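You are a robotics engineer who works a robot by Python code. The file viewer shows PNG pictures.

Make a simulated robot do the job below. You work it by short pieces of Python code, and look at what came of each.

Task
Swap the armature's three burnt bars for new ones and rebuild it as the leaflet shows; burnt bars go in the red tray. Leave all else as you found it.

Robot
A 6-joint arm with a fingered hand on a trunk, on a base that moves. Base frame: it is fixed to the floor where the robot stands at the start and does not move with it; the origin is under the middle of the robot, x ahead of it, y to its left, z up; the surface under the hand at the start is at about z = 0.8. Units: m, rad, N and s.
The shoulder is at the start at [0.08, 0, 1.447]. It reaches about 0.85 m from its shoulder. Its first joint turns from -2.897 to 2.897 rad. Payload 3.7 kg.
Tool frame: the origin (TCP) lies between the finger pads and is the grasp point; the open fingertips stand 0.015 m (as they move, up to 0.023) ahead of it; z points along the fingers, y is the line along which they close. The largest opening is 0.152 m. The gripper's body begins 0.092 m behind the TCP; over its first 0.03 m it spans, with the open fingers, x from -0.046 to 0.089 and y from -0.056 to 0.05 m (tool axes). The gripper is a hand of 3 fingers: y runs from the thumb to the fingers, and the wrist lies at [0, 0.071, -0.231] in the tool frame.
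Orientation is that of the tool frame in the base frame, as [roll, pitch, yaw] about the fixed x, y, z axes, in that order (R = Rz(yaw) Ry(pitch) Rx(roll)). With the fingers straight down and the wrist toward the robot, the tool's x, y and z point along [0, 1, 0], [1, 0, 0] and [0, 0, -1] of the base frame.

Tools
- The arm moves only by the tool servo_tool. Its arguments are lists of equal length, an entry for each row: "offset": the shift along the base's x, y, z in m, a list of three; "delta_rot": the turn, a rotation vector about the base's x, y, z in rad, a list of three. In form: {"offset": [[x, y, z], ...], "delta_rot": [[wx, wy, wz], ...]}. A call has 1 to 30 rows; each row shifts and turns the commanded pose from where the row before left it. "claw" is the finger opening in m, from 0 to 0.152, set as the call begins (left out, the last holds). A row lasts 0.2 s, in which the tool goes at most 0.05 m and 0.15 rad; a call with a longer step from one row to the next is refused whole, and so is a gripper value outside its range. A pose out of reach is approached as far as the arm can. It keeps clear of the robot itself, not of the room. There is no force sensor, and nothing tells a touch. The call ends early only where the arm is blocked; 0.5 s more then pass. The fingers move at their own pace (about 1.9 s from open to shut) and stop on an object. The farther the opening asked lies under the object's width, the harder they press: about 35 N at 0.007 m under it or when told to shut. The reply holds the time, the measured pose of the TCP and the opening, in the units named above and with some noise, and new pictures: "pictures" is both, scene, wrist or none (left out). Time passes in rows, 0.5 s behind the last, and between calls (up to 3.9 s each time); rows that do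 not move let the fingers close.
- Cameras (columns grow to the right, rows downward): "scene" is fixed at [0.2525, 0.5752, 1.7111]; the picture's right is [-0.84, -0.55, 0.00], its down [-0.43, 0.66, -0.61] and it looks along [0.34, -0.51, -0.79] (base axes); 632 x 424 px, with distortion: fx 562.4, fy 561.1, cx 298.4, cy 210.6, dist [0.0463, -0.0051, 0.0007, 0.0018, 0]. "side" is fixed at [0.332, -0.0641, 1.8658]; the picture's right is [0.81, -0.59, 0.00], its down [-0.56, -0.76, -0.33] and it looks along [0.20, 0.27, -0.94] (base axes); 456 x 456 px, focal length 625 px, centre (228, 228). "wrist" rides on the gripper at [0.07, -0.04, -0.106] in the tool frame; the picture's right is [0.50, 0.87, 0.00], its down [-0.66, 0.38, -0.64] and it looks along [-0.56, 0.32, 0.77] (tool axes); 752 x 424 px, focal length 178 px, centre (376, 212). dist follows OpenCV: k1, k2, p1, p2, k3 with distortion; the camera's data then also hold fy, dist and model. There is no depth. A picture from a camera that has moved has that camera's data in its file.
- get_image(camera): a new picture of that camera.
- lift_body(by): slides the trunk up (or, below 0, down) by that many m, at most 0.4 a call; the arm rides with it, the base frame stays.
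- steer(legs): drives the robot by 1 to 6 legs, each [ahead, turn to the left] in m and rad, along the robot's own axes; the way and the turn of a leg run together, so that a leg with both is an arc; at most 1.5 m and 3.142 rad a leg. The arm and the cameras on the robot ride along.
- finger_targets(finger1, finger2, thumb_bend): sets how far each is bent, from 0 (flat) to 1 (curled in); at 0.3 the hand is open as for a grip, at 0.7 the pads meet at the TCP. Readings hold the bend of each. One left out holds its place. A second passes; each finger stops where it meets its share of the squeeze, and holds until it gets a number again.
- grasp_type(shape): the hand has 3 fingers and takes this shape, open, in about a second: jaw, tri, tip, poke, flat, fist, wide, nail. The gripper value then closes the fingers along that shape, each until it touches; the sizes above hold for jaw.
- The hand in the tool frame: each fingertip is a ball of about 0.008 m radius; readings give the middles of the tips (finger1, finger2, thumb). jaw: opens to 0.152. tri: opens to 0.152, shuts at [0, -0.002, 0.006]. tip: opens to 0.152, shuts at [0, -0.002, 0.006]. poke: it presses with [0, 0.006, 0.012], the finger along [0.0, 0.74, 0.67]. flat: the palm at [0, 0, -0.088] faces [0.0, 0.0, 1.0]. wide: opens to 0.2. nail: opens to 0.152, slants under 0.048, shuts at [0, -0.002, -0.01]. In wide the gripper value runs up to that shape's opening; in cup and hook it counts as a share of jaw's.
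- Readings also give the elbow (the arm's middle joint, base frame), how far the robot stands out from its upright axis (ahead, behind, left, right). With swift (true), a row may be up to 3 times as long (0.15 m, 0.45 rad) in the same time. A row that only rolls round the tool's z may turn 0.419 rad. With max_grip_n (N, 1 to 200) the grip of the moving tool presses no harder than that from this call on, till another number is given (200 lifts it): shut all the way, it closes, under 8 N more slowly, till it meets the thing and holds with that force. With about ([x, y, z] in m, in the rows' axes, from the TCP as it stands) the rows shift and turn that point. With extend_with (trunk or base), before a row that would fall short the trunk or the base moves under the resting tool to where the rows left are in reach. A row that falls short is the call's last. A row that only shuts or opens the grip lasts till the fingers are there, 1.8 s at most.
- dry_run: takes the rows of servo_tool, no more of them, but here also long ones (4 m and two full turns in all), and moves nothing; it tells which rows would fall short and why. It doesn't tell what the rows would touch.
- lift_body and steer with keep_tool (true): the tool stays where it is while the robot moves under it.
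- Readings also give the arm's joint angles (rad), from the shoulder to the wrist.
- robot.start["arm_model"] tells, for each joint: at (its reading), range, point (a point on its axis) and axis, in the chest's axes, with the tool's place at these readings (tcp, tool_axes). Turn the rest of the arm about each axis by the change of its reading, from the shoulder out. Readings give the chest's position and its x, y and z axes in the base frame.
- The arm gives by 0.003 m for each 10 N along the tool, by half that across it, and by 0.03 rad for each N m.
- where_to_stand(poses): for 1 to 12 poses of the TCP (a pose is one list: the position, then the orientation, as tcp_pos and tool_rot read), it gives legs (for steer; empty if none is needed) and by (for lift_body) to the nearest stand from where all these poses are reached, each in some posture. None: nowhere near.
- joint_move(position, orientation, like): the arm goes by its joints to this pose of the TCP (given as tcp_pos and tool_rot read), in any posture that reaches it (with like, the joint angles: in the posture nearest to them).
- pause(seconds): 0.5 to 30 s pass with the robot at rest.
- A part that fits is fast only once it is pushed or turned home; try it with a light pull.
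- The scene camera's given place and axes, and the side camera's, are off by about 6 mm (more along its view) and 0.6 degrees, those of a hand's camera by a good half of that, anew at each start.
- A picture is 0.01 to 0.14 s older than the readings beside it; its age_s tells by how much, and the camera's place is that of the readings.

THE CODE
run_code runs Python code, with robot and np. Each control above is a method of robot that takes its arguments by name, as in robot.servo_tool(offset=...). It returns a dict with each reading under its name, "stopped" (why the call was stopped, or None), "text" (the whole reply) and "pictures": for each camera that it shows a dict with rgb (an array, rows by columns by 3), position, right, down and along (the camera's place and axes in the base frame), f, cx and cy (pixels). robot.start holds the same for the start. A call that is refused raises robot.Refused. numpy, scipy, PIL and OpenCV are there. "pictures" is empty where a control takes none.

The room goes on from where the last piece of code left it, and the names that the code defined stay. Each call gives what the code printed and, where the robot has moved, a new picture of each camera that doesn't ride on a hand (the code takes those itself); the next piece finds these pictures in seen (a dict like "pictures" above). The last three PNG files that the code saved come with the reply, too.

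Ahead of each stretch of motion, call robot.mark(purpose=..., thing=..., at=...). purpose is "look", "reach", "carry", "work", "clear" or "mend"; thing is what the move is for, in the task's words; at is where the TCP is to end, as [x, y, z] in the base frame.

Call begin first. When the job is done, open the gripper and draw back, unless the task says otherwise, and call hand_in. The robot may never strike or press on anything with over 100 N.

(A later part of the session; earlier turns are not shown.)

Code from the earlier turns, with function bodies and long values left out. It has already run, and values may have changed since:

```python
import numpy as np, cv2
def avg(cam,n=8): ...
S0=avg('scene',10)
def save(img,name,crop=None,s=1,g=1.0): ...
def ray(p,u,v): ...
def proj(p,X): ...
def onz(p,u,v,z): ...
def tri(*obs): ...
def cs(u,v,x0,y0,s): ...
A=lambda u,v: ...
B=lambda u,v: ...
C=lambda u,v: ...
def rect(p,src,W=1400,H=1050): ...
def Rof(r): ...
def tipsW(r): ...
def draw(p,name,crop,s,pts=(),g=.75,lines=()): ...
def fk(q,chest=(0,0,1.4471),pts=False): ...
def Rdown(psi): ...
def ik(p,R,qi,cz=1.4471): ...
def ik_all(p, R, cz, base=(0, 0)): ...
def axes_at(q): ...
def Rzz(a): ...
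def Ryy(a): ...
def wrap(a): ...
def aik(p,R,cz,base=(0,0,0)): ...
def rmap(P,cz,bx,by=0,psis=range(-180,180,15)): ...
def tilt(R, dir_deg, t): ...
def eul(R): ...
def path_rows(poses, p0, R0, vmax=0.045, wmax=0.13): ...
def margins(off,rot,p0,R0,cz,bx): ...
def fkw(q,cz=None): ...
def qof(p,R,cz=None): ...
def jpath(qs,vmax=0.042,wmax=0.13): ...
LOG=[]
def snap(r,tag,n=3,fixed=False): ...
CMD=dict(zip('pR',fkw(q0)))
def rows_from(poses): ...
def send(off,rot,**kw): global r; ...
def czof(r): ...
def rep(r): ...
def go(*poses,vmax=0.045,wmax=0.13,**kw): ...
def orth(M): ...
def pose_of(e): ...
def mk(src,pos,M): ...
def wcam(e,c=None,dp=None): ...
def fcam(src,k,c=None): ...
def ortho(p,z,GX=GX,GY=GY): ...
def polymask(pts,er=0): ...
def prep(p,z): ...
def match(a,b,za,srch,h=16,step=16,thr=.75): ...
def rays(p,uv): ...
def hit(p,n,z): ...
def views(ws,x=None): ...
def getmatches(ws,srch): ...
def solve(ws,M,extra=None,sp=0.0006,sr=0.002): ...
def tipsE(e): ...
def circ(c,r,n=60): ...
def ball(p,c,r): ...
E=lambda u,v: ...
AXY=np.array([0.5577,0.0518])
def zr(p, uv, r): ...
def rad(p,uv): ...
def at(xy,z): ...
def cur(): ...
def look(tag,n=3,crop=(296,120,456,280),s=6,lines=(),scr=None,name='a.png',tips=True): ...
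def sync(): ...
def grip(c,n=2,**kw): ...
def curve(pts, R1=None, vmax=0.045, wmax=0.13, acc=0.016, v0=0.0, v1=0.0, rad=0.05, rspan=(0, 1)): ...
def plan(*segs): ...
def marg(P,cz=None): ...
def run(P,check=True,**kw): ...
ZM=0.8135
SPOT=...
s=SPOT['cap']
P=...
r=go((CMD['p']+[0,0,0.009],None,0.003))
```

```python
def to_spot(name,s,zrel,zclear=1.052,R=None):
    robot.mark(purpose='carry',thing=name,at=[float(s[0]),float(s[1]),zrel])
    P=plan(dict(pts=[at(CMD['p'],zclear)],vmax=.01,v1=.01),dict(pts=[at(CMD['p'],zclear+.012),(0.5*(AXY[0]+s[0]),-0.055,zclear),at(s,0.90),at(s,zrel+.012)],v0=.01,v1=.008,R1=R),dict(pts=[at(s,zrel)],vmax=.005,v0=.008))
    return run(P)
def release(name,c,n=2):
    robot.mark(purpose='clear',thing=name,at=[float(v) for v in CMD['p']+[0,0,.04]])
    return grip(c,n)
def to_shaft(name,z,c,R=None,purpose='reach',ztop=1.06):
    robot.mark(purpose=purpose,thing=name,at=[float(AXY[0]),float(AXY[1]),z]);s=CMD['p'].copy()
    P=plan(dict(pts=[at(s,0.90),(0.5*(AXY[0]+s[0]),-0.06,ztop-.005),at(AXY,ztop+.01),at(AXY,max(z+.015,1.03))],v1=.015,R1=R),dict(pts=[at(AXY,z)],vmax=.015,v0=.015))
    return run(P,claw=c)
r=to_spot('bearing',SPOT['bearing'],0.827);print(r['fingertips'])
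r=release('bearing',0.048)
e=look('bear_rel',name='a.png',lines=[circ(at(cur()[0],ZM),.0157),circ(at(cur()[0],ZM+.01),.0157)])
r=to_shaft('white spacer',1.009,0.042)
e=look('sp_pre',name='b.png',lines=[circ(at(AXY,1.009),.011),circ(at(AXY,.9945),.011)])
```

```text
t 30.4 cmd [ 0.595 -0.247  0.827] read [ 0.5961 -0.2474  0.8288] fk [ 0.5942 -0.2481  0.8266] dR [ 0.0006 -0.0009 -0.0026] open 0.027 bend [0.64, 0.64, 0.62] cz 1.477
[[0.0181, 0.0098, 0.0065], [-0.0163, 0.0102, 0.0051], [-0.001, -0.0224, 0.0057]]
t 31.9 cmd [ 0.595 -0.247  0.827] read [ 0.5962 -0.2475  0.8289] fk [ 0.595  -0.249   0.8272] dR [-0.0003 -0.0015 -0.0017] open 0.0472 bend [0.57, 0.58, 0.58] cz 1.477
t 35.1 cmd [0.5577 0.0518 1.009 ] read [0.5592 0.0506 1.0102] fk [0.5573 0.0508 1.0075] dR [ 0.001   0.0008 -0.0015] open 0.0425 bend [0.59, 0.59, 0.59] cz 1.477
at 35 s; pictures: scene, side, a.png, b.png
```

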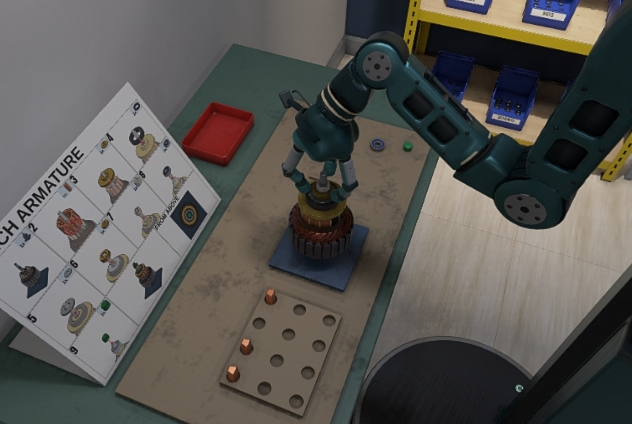

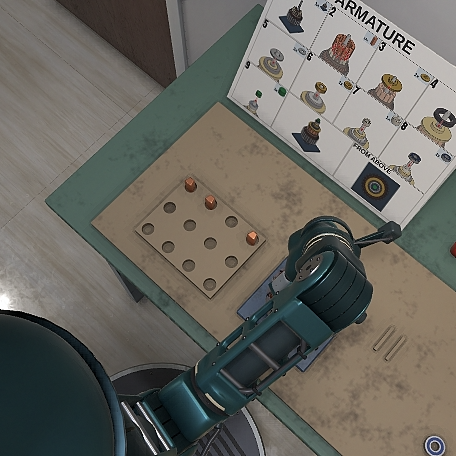

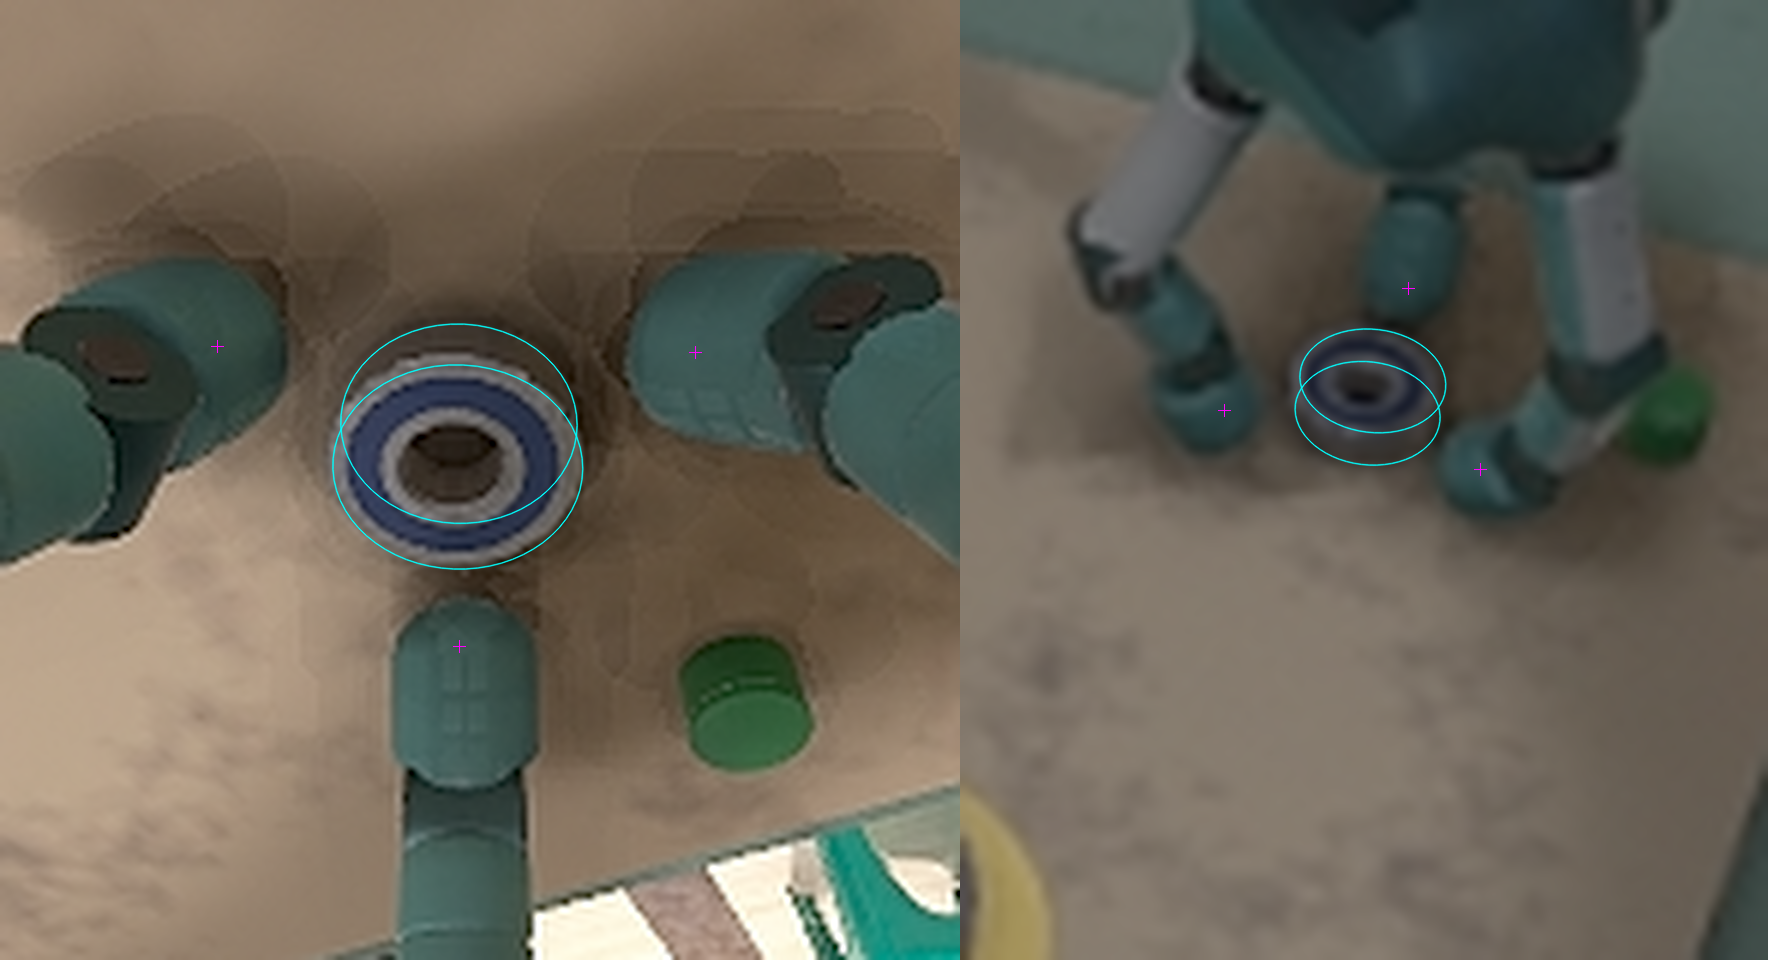

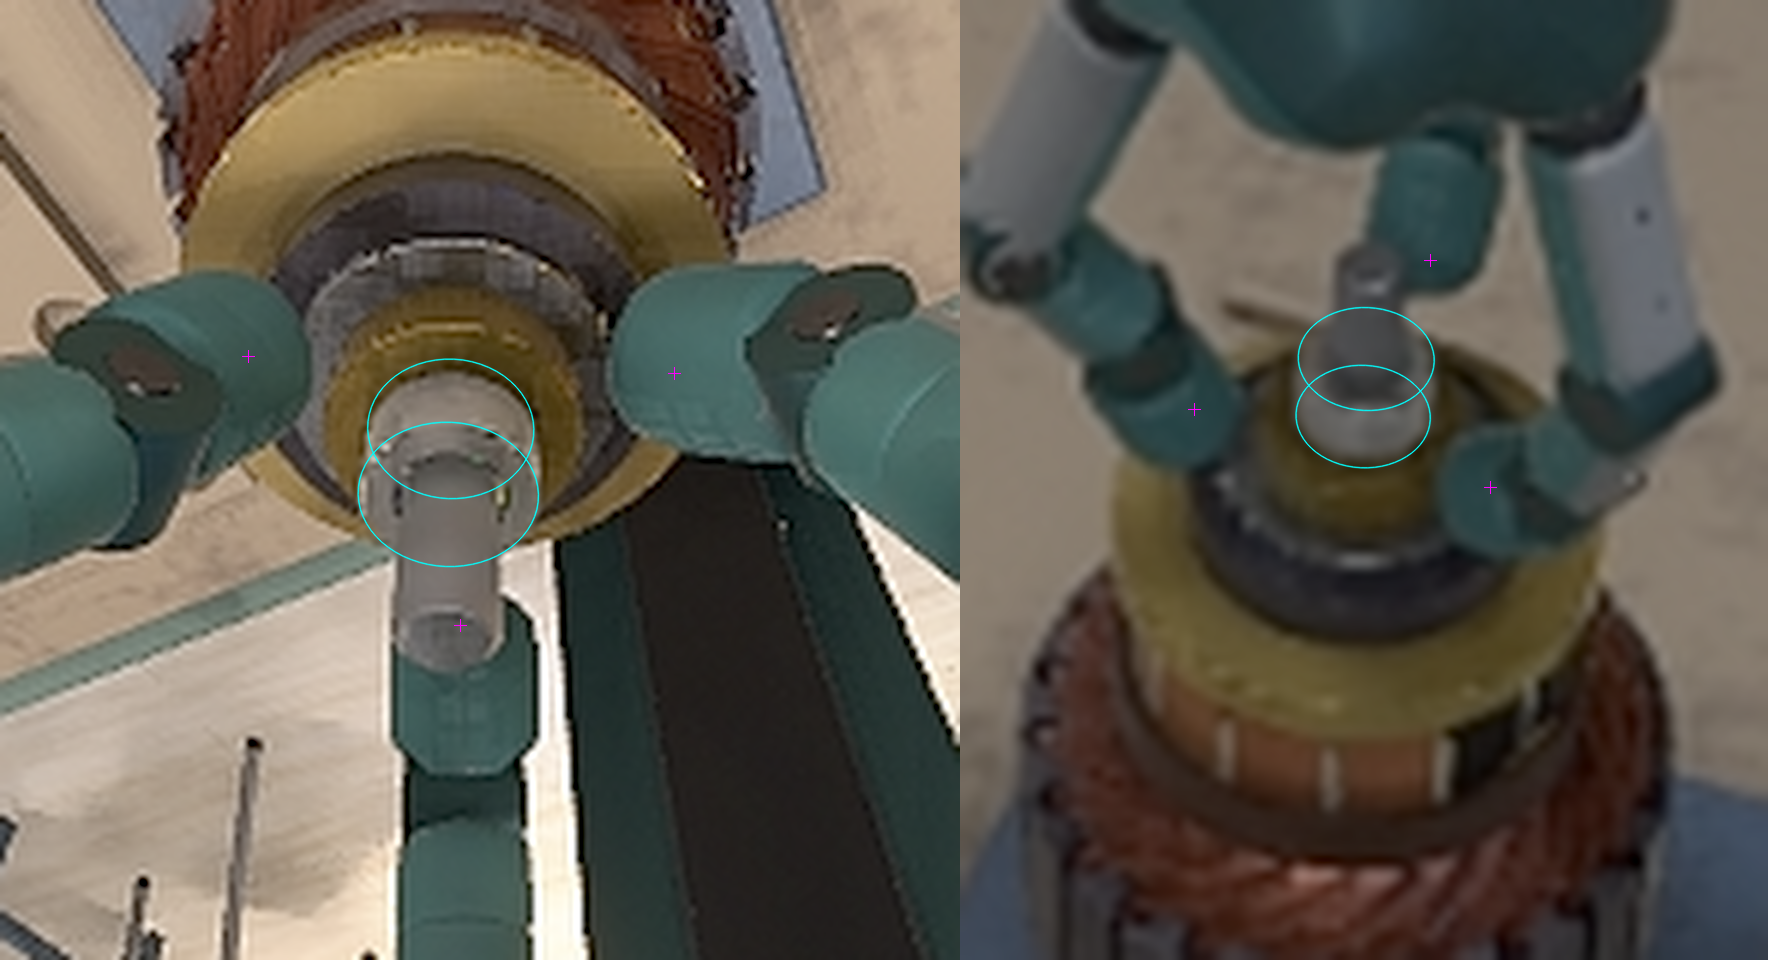

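```python
STK=dict(spacer=(.011,.997,1.009),collar=(.0166,.987,.997),washer=(.0234,.983,.987),dark=(.0286,.973,.983),yellow=(.042,.966,.972))
def arcs(p,c,r,z):
    d=p['position'][:2]-c;a0=np.arctan2(d[1],d[0]);out=[]
    for s,e_ in((-25,-8),(8,25),(70,100),(-100,-70)):
        a=a0+np.radians(np.linspace(s,e_,8));out.append(np.c_[c[0]+r*np.cos(a),c[1]+r*np.sin(a),z+0*a])
    return out
e=LOG[-1];c=wcam(e);L=[]
for k,(rr,z0,z1) in STK.items(): L+=arcs(c,AXY,rr,z0)[:2]+arcs(c,AXY,rr,z1)
draw(c,'a.png',(316,115,436,235),12,lines=L)
c=fcam(S0,'s');L=[]
for k,(rr,z0,z1) in STK.items(): L+=arcs(c,AXY,rr,z0)[:2]+arcs(c,AXY,rr,z1)
draw(c,'b.png',(292,162,354,236),18,lines=L)
```

```text
at 35 s; pictures: a.png, b.png
```

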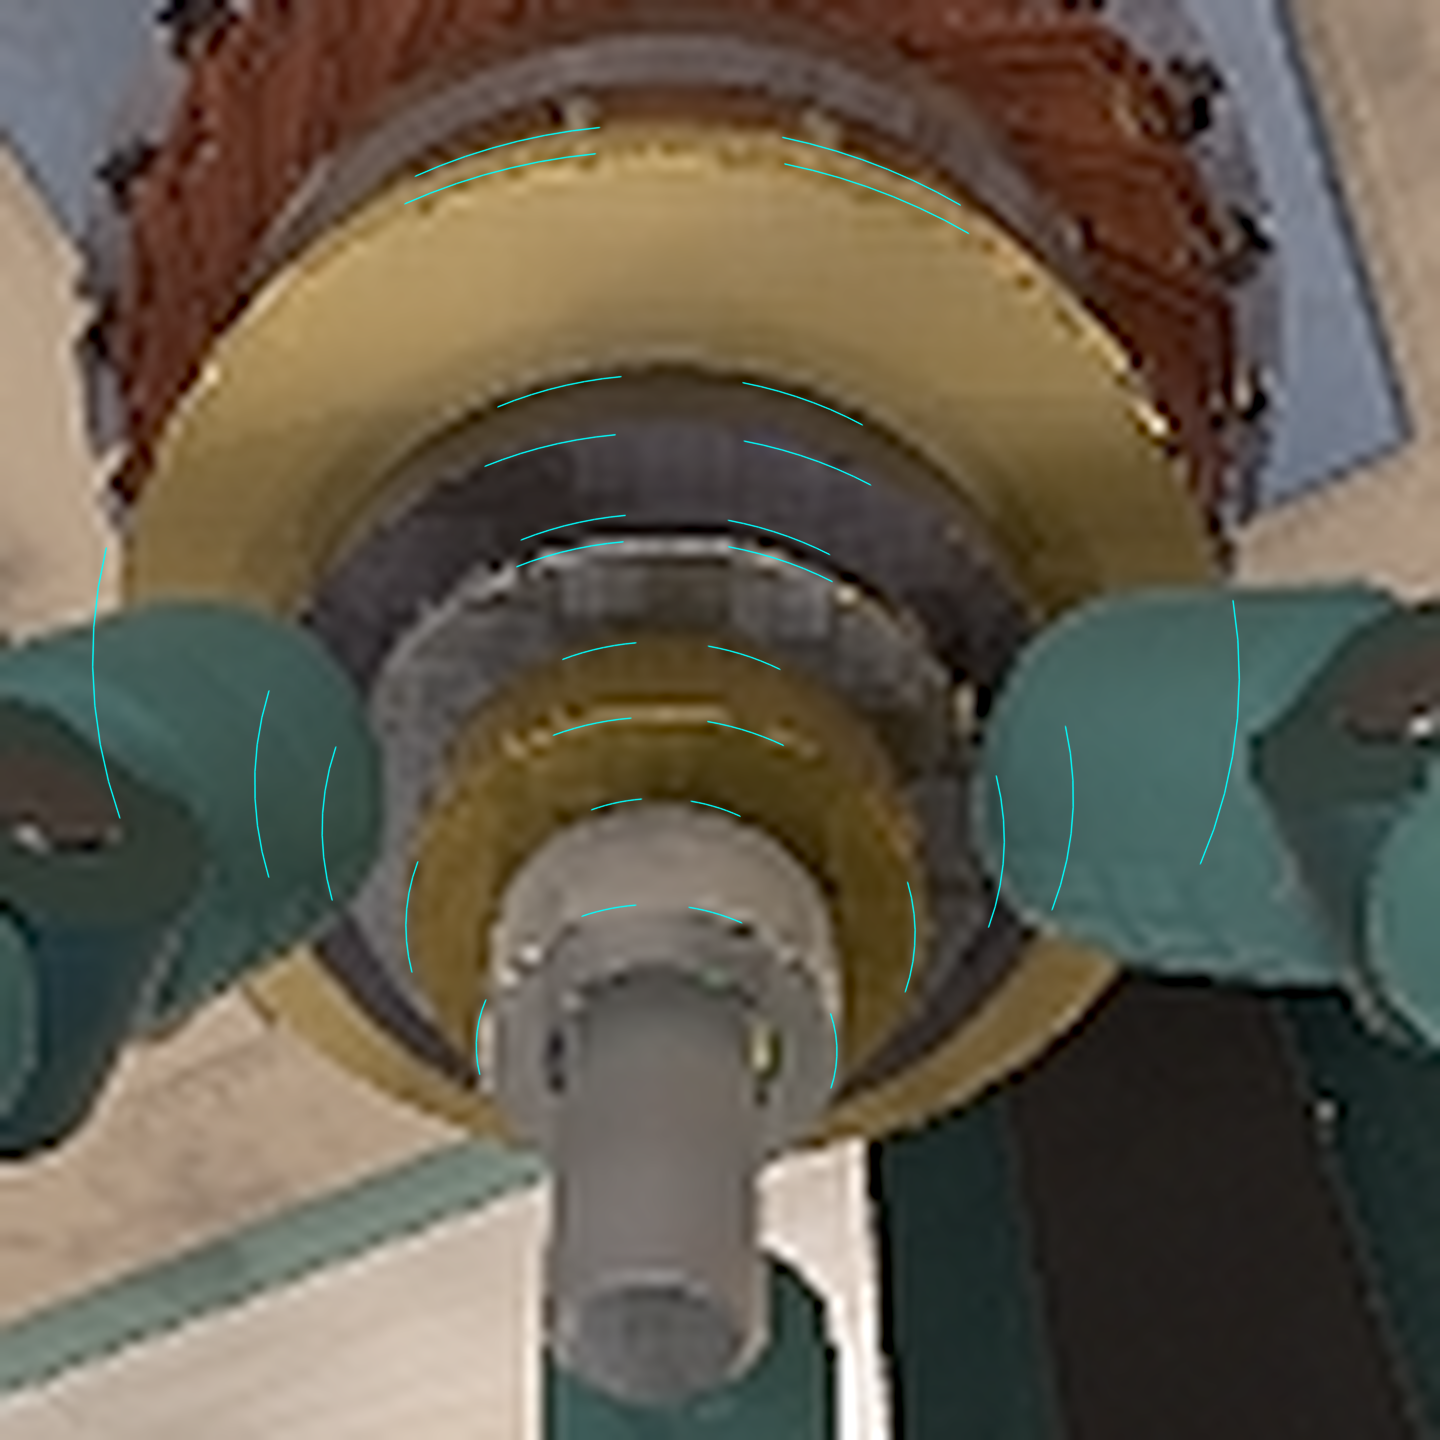

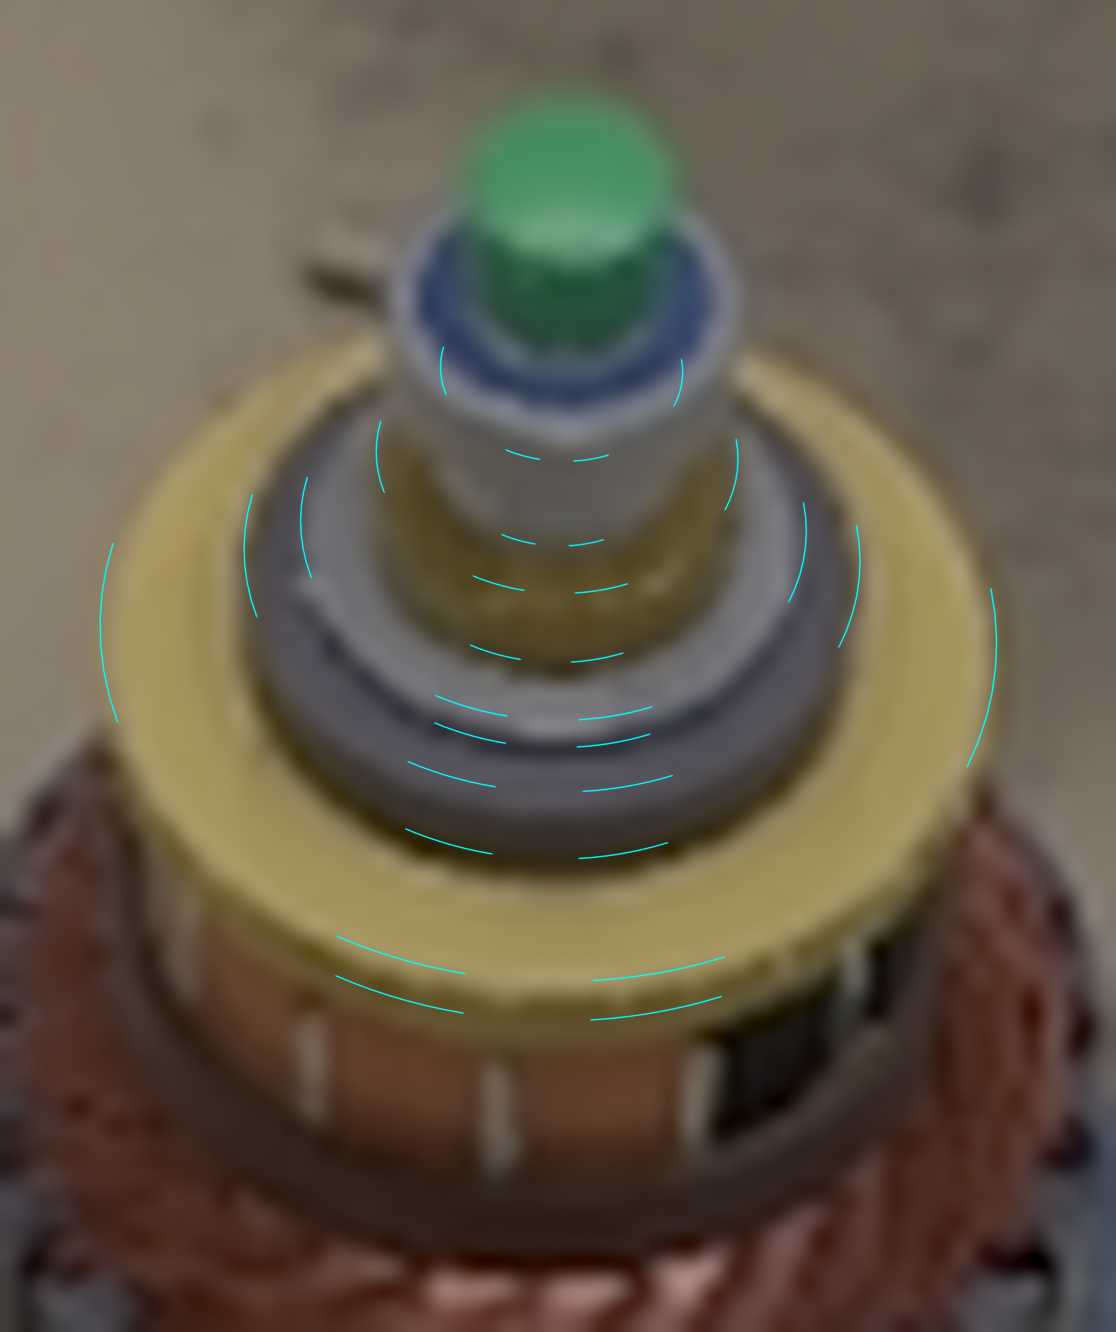

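```python
r=send([[0,0.0005,0.0015]],[[0,0,0]],claw=0.0,max_grip_n=12);print(r['fingertips'])
e=look('sp_grip',name='a.png',lines=[circ(at(AXY,1.009),.011)])
robot.mark(purpose='work',thing='white spacer',at=[0.5577,0.0518,1.025])
r=go((CMD['p']+[0,0,0.015],None,0.005));print(r['fingertips'])
e=look('sp_pull',name='b.png',lines=[circ(at(AXY,0.9955),.0166)])
```

```text
t 35.8 cmd [0.5577 0.0523 1.0105] read [0.5589 0.0513 1.0106] fk [0.5582 0.0515 1.0099] dR [ 0.0005 -0.0015 -0.0014] open 0.0301 bend [0.62, 0.62, 0.63] cz 1.477
[[0.0212, 0.0123, 0.0058], [-0.0216, 0.011, 0.006], [0.0004, -0.0223, 0.0072]]
t 37.4 cmd [0.5577 0.0523 1.0255] read [0.5602 0.0511 1.0255] fk [0.5582 0.0517 1.0251] dR [ 0.0011 -0.0035 -0.0001] open 0.0178 bend [0.66, 0.66, 0.66] cz 1.477
[[0.0141, 0.009, 0.0055], [-0.0152, 0.0092, 0.0055], [-0.0002, -0.0166, 0.0066]]
at 37 s; pictures: scene, side, a.png, b.png
```

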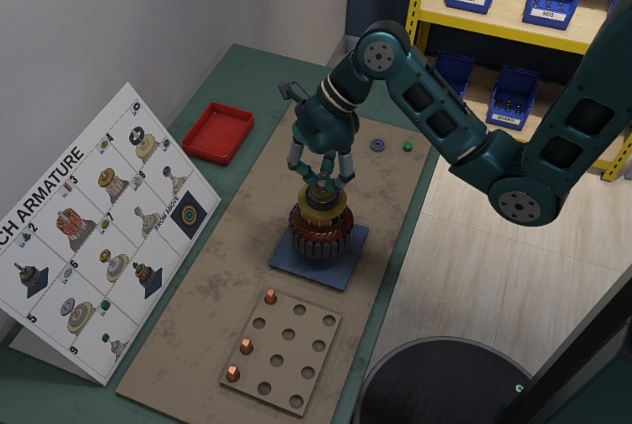

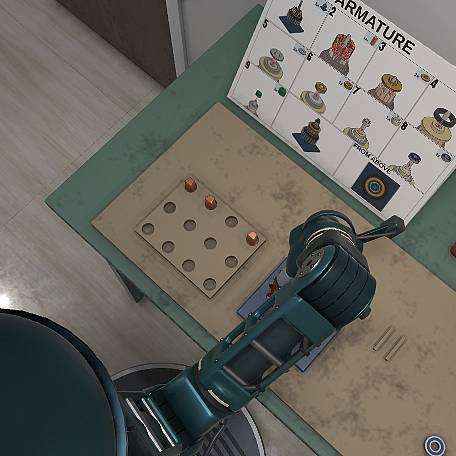

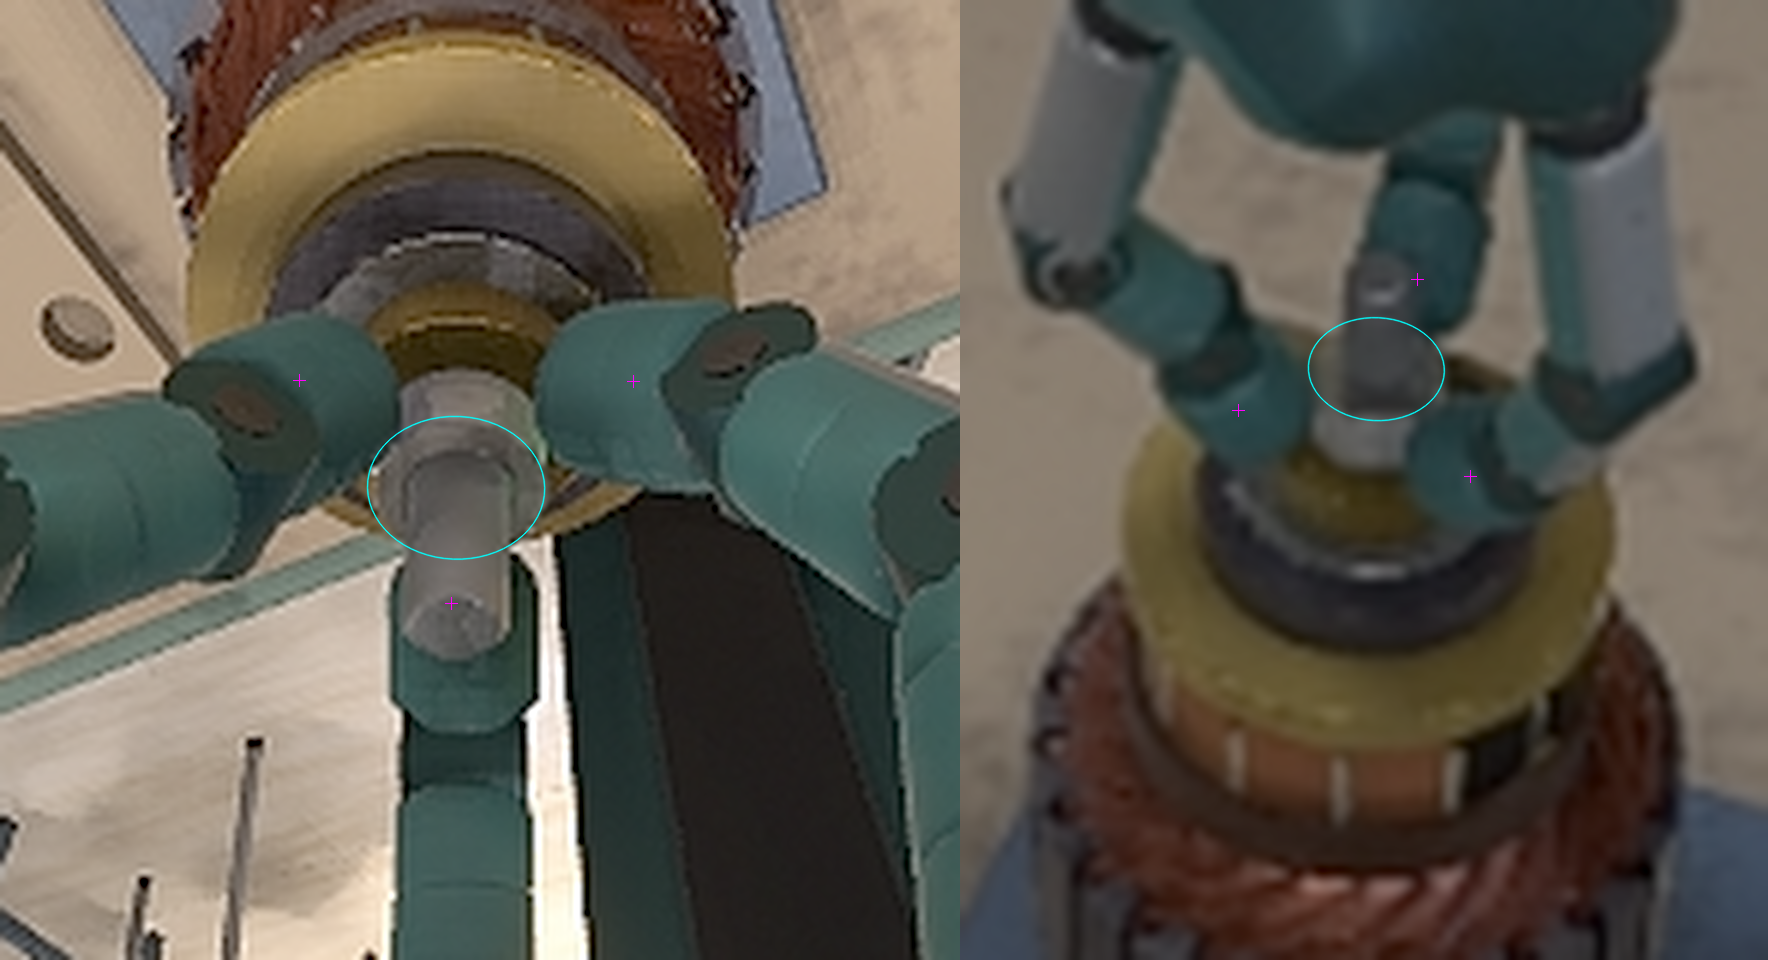

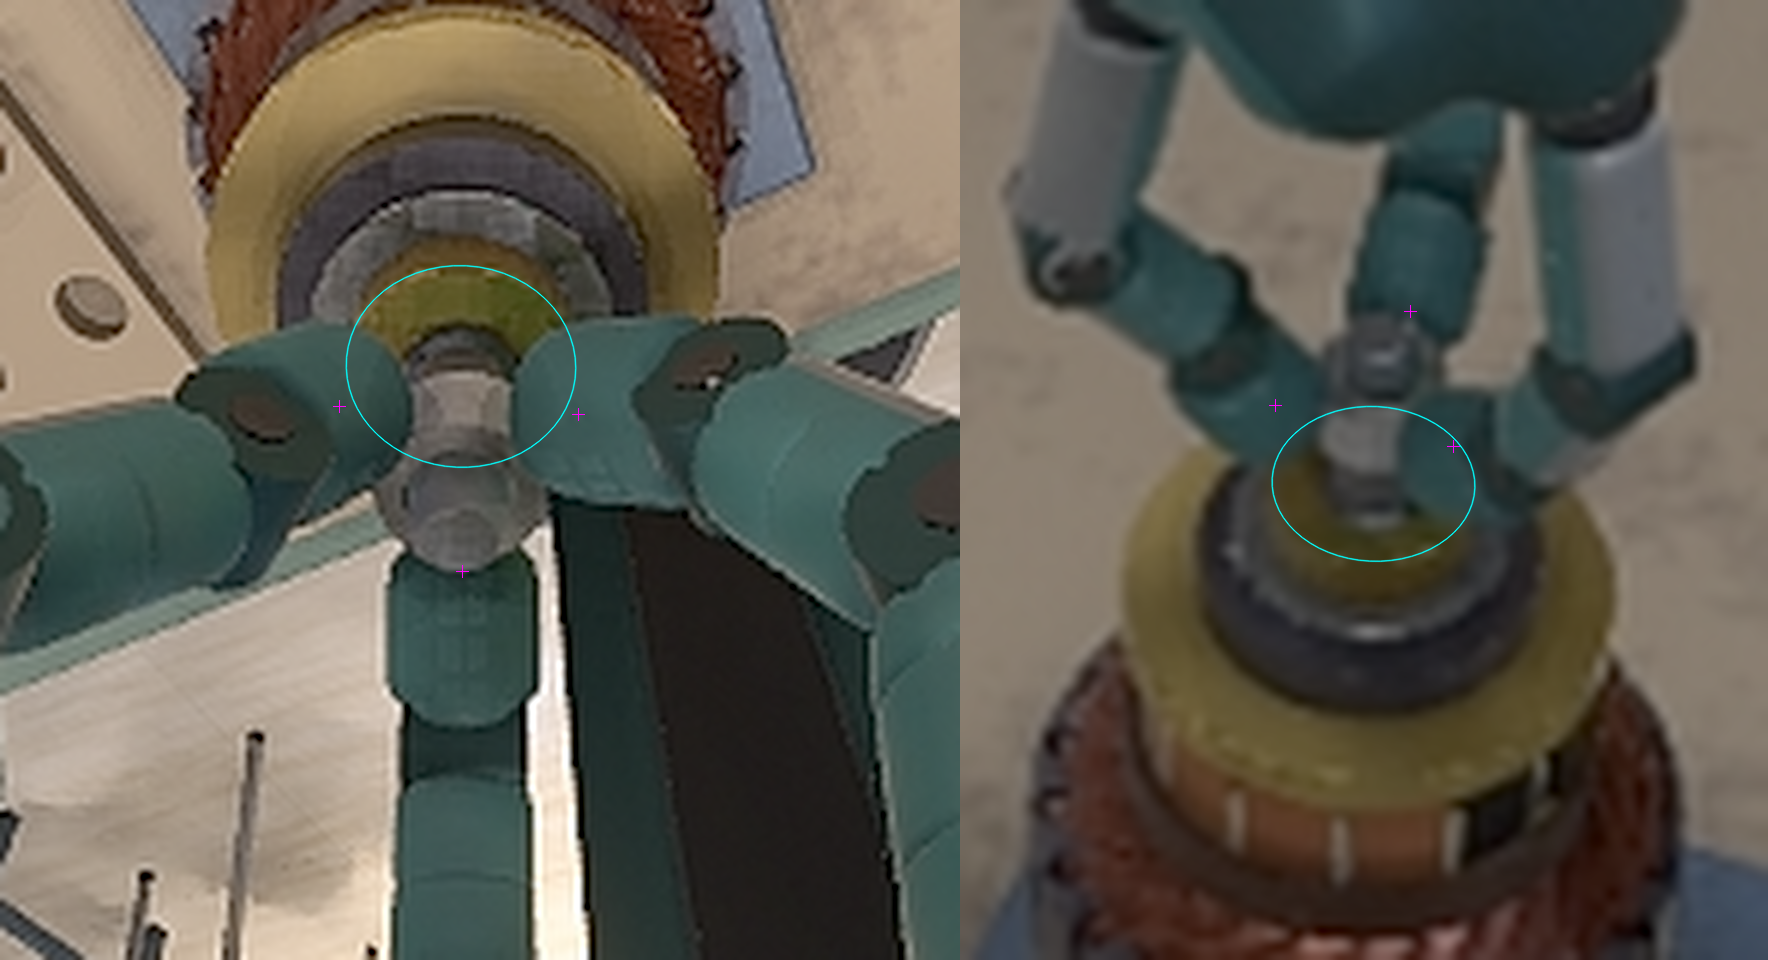

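```python
r=to_spot('white spacer',SPOT['spacer'],0.8288,zclear=1.054);print(r['fingertips'])
r=release('white spacer',0.04,1)
e=look('sp_rel',name='a.png',lines=[circ(at(cur()[0],ZM),.011),circ(at(cur()[0],ZM+.0135),.011)])
r=to_shaft('brass collar',0.9992,0.05)
e=look('col_pre',name='b.png',lines=[circ(at(AXY,.9955),.0166)])
```

```text
t 41.5 cmd [ 0.555  -0.22    0.8288] read [ 0.5575 -0.2202  0.8288] fk [ 0.5555 -0.2202  0.8277] dR [ 0.001  -0.0006 -0.0018] open 0.0169 bend [0.66, 0.65, 0.66] cz 1.477
[[0.0148, 0.0082, 0.0063], [-0.0152, 0.0088, 0.0063], [0.0002, -0.0147, 0.0062]]
t 42.9 cmd [ 0.555  -0.22    0.8288] read [ 0.5573 -0.2201  0.8288] fk [ 0.5555 -0.2202  0.8277] dR [ 0.001  -0.0006 -0.0018] open 0.0411 bend [0.6, 0.6, 0.59] cz 1.477
t 46.3 cmd [0.5577 0.0518 0.9992] read [0.558  0.0521 0.9994] fk [0.5573 0.052  0.9977] dR [ 0.0005 -0.0005 -0.0022] open 0.0515 bend [0.57, 0.57, 0.57] cz 1.477
at 46 s; pictures: scene, side, a.png, b.png
```

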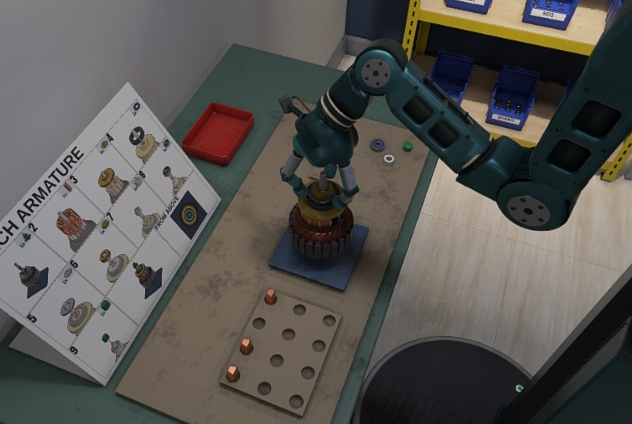

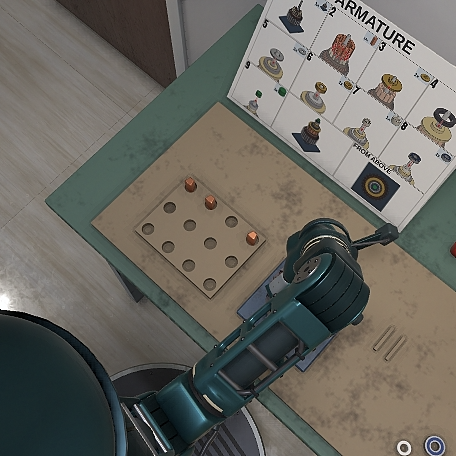

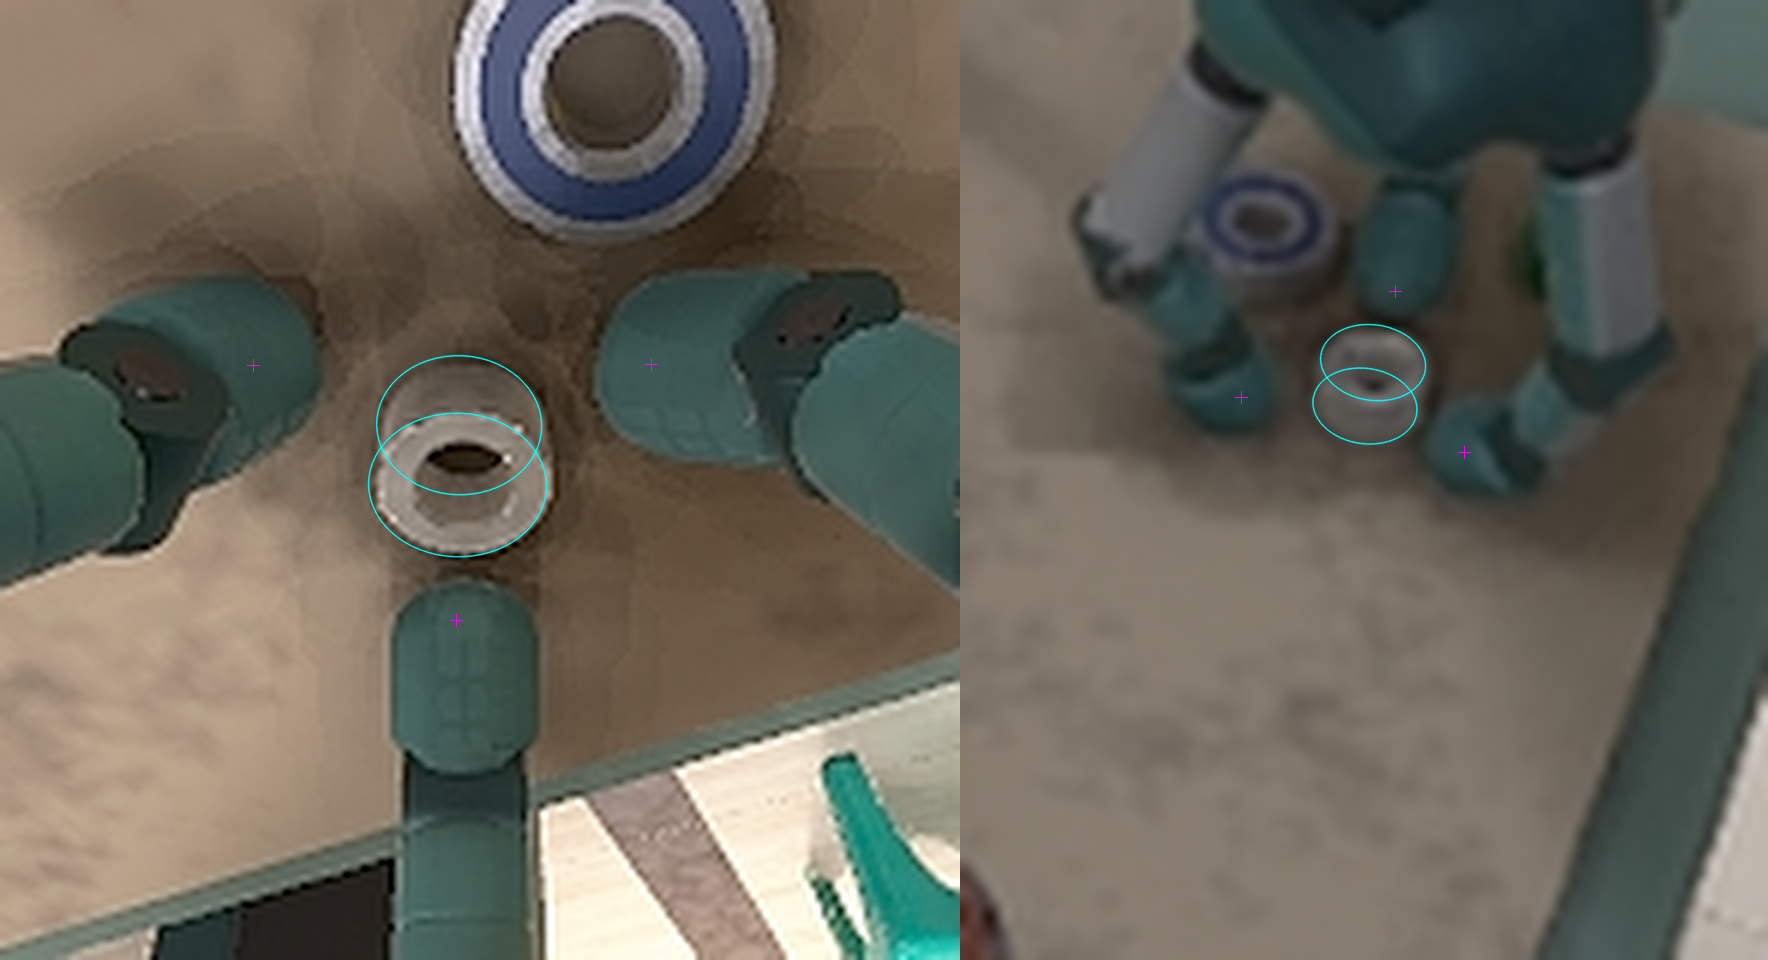

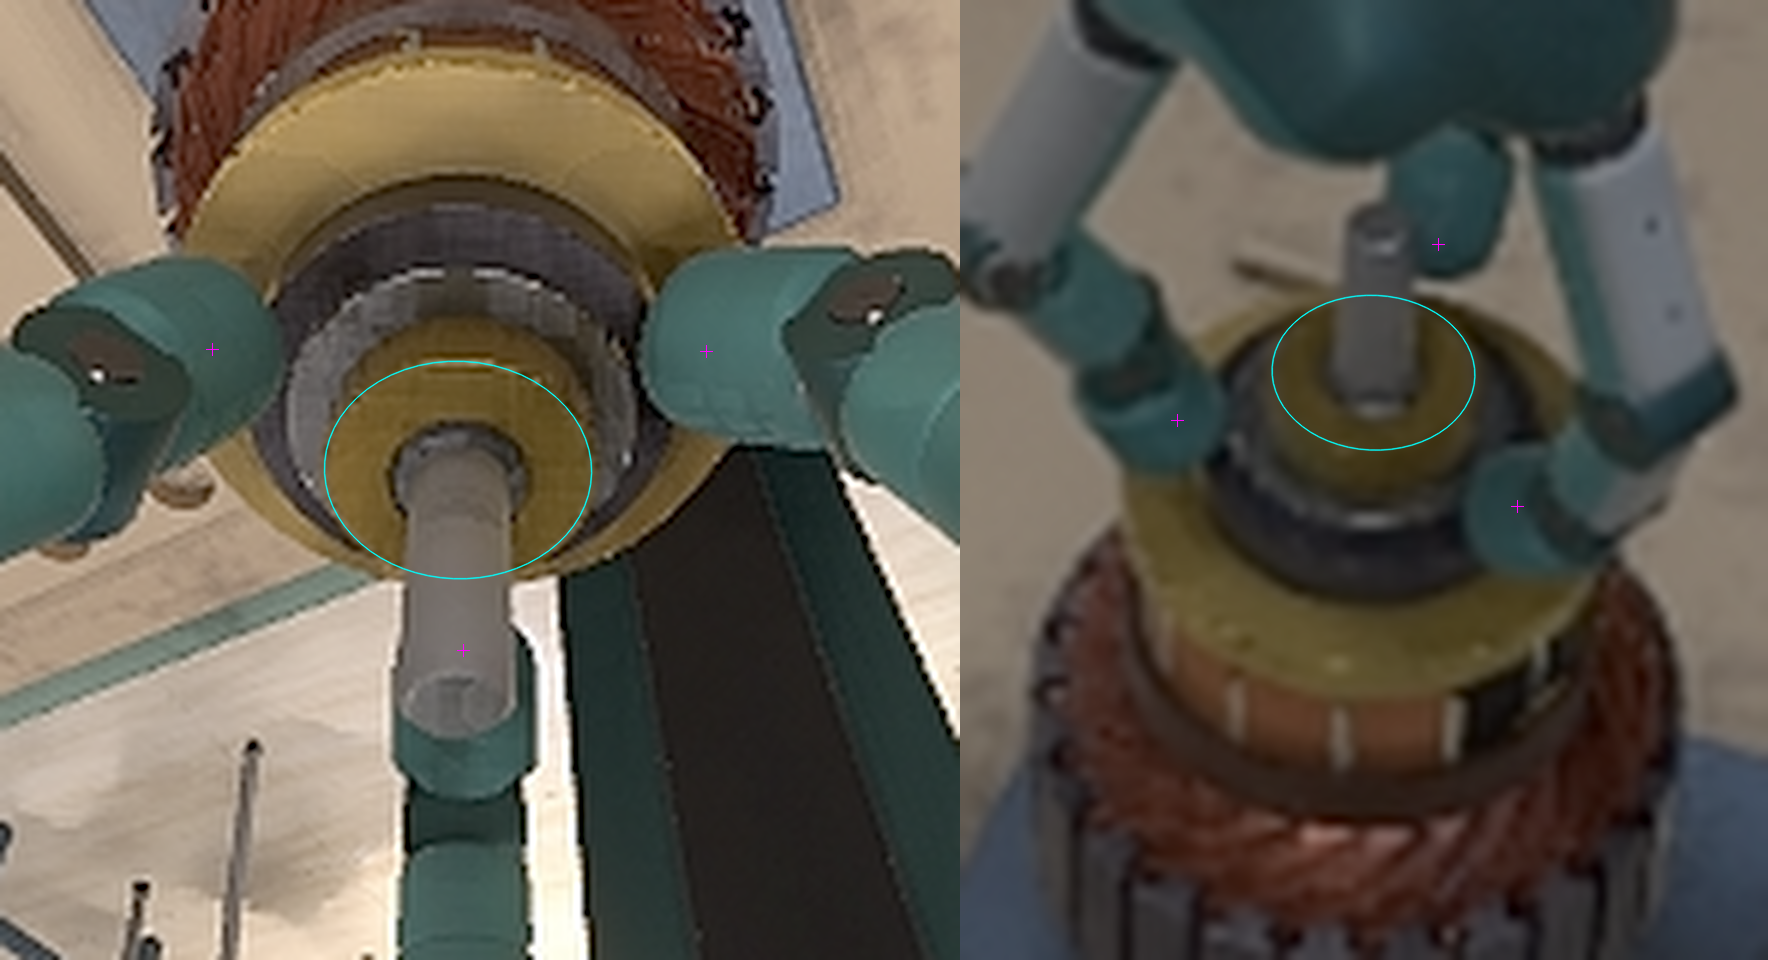

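```python
r=grip(0.0,1,max_grip_n=12);print(r['fingertips'])
e=look('col_grip',name='a.png',lines=[circ(at(AXY,.9955),.0166)])
robot.mark(purpose='work',thing='brass collar',at=[0.5577,0.0518,1.011])
r=go((CMD['p']+[0,0,0.012],None,0.003));print(r['fingertips'])
e=look('col_pull',name='b.png',lines=[circ(at(AXY,0.9855),.0234)])
```

```text
t 48.2 cmd [0.5577 0.0518 0.9992] read [0.5568 0.0521 0.9997] fk [0.5566 0.0521 0.9987] dR [ 0.0008  0.0005 -0.0006] open 0.031 bend [0.61, 0.64, 0.61] cz 1.477
[[0.0221, 0.013, 0.0055], [-0.017, 0.0093, 0.0057], [0.0004, -0.0258, 0.0062]]
t 49.6 cmd [0.5577 0.0518 1.0112] read [0.5589 0.0519 1.0108] fk [0.5573 0.0522 1.0098] dR [ 0.0014 -0.0006 -0.001 ] open 0.0258 bend [0.7, 0.7, 0.64] cz 1.477
[[0.0108, 0.0061, 0.0019], [-0.0094, 0.0061, 0.0017], [0.0005, -0.0138, 0.0025]]
at 50 s; pictures: scene, side, a.png, b.png
```

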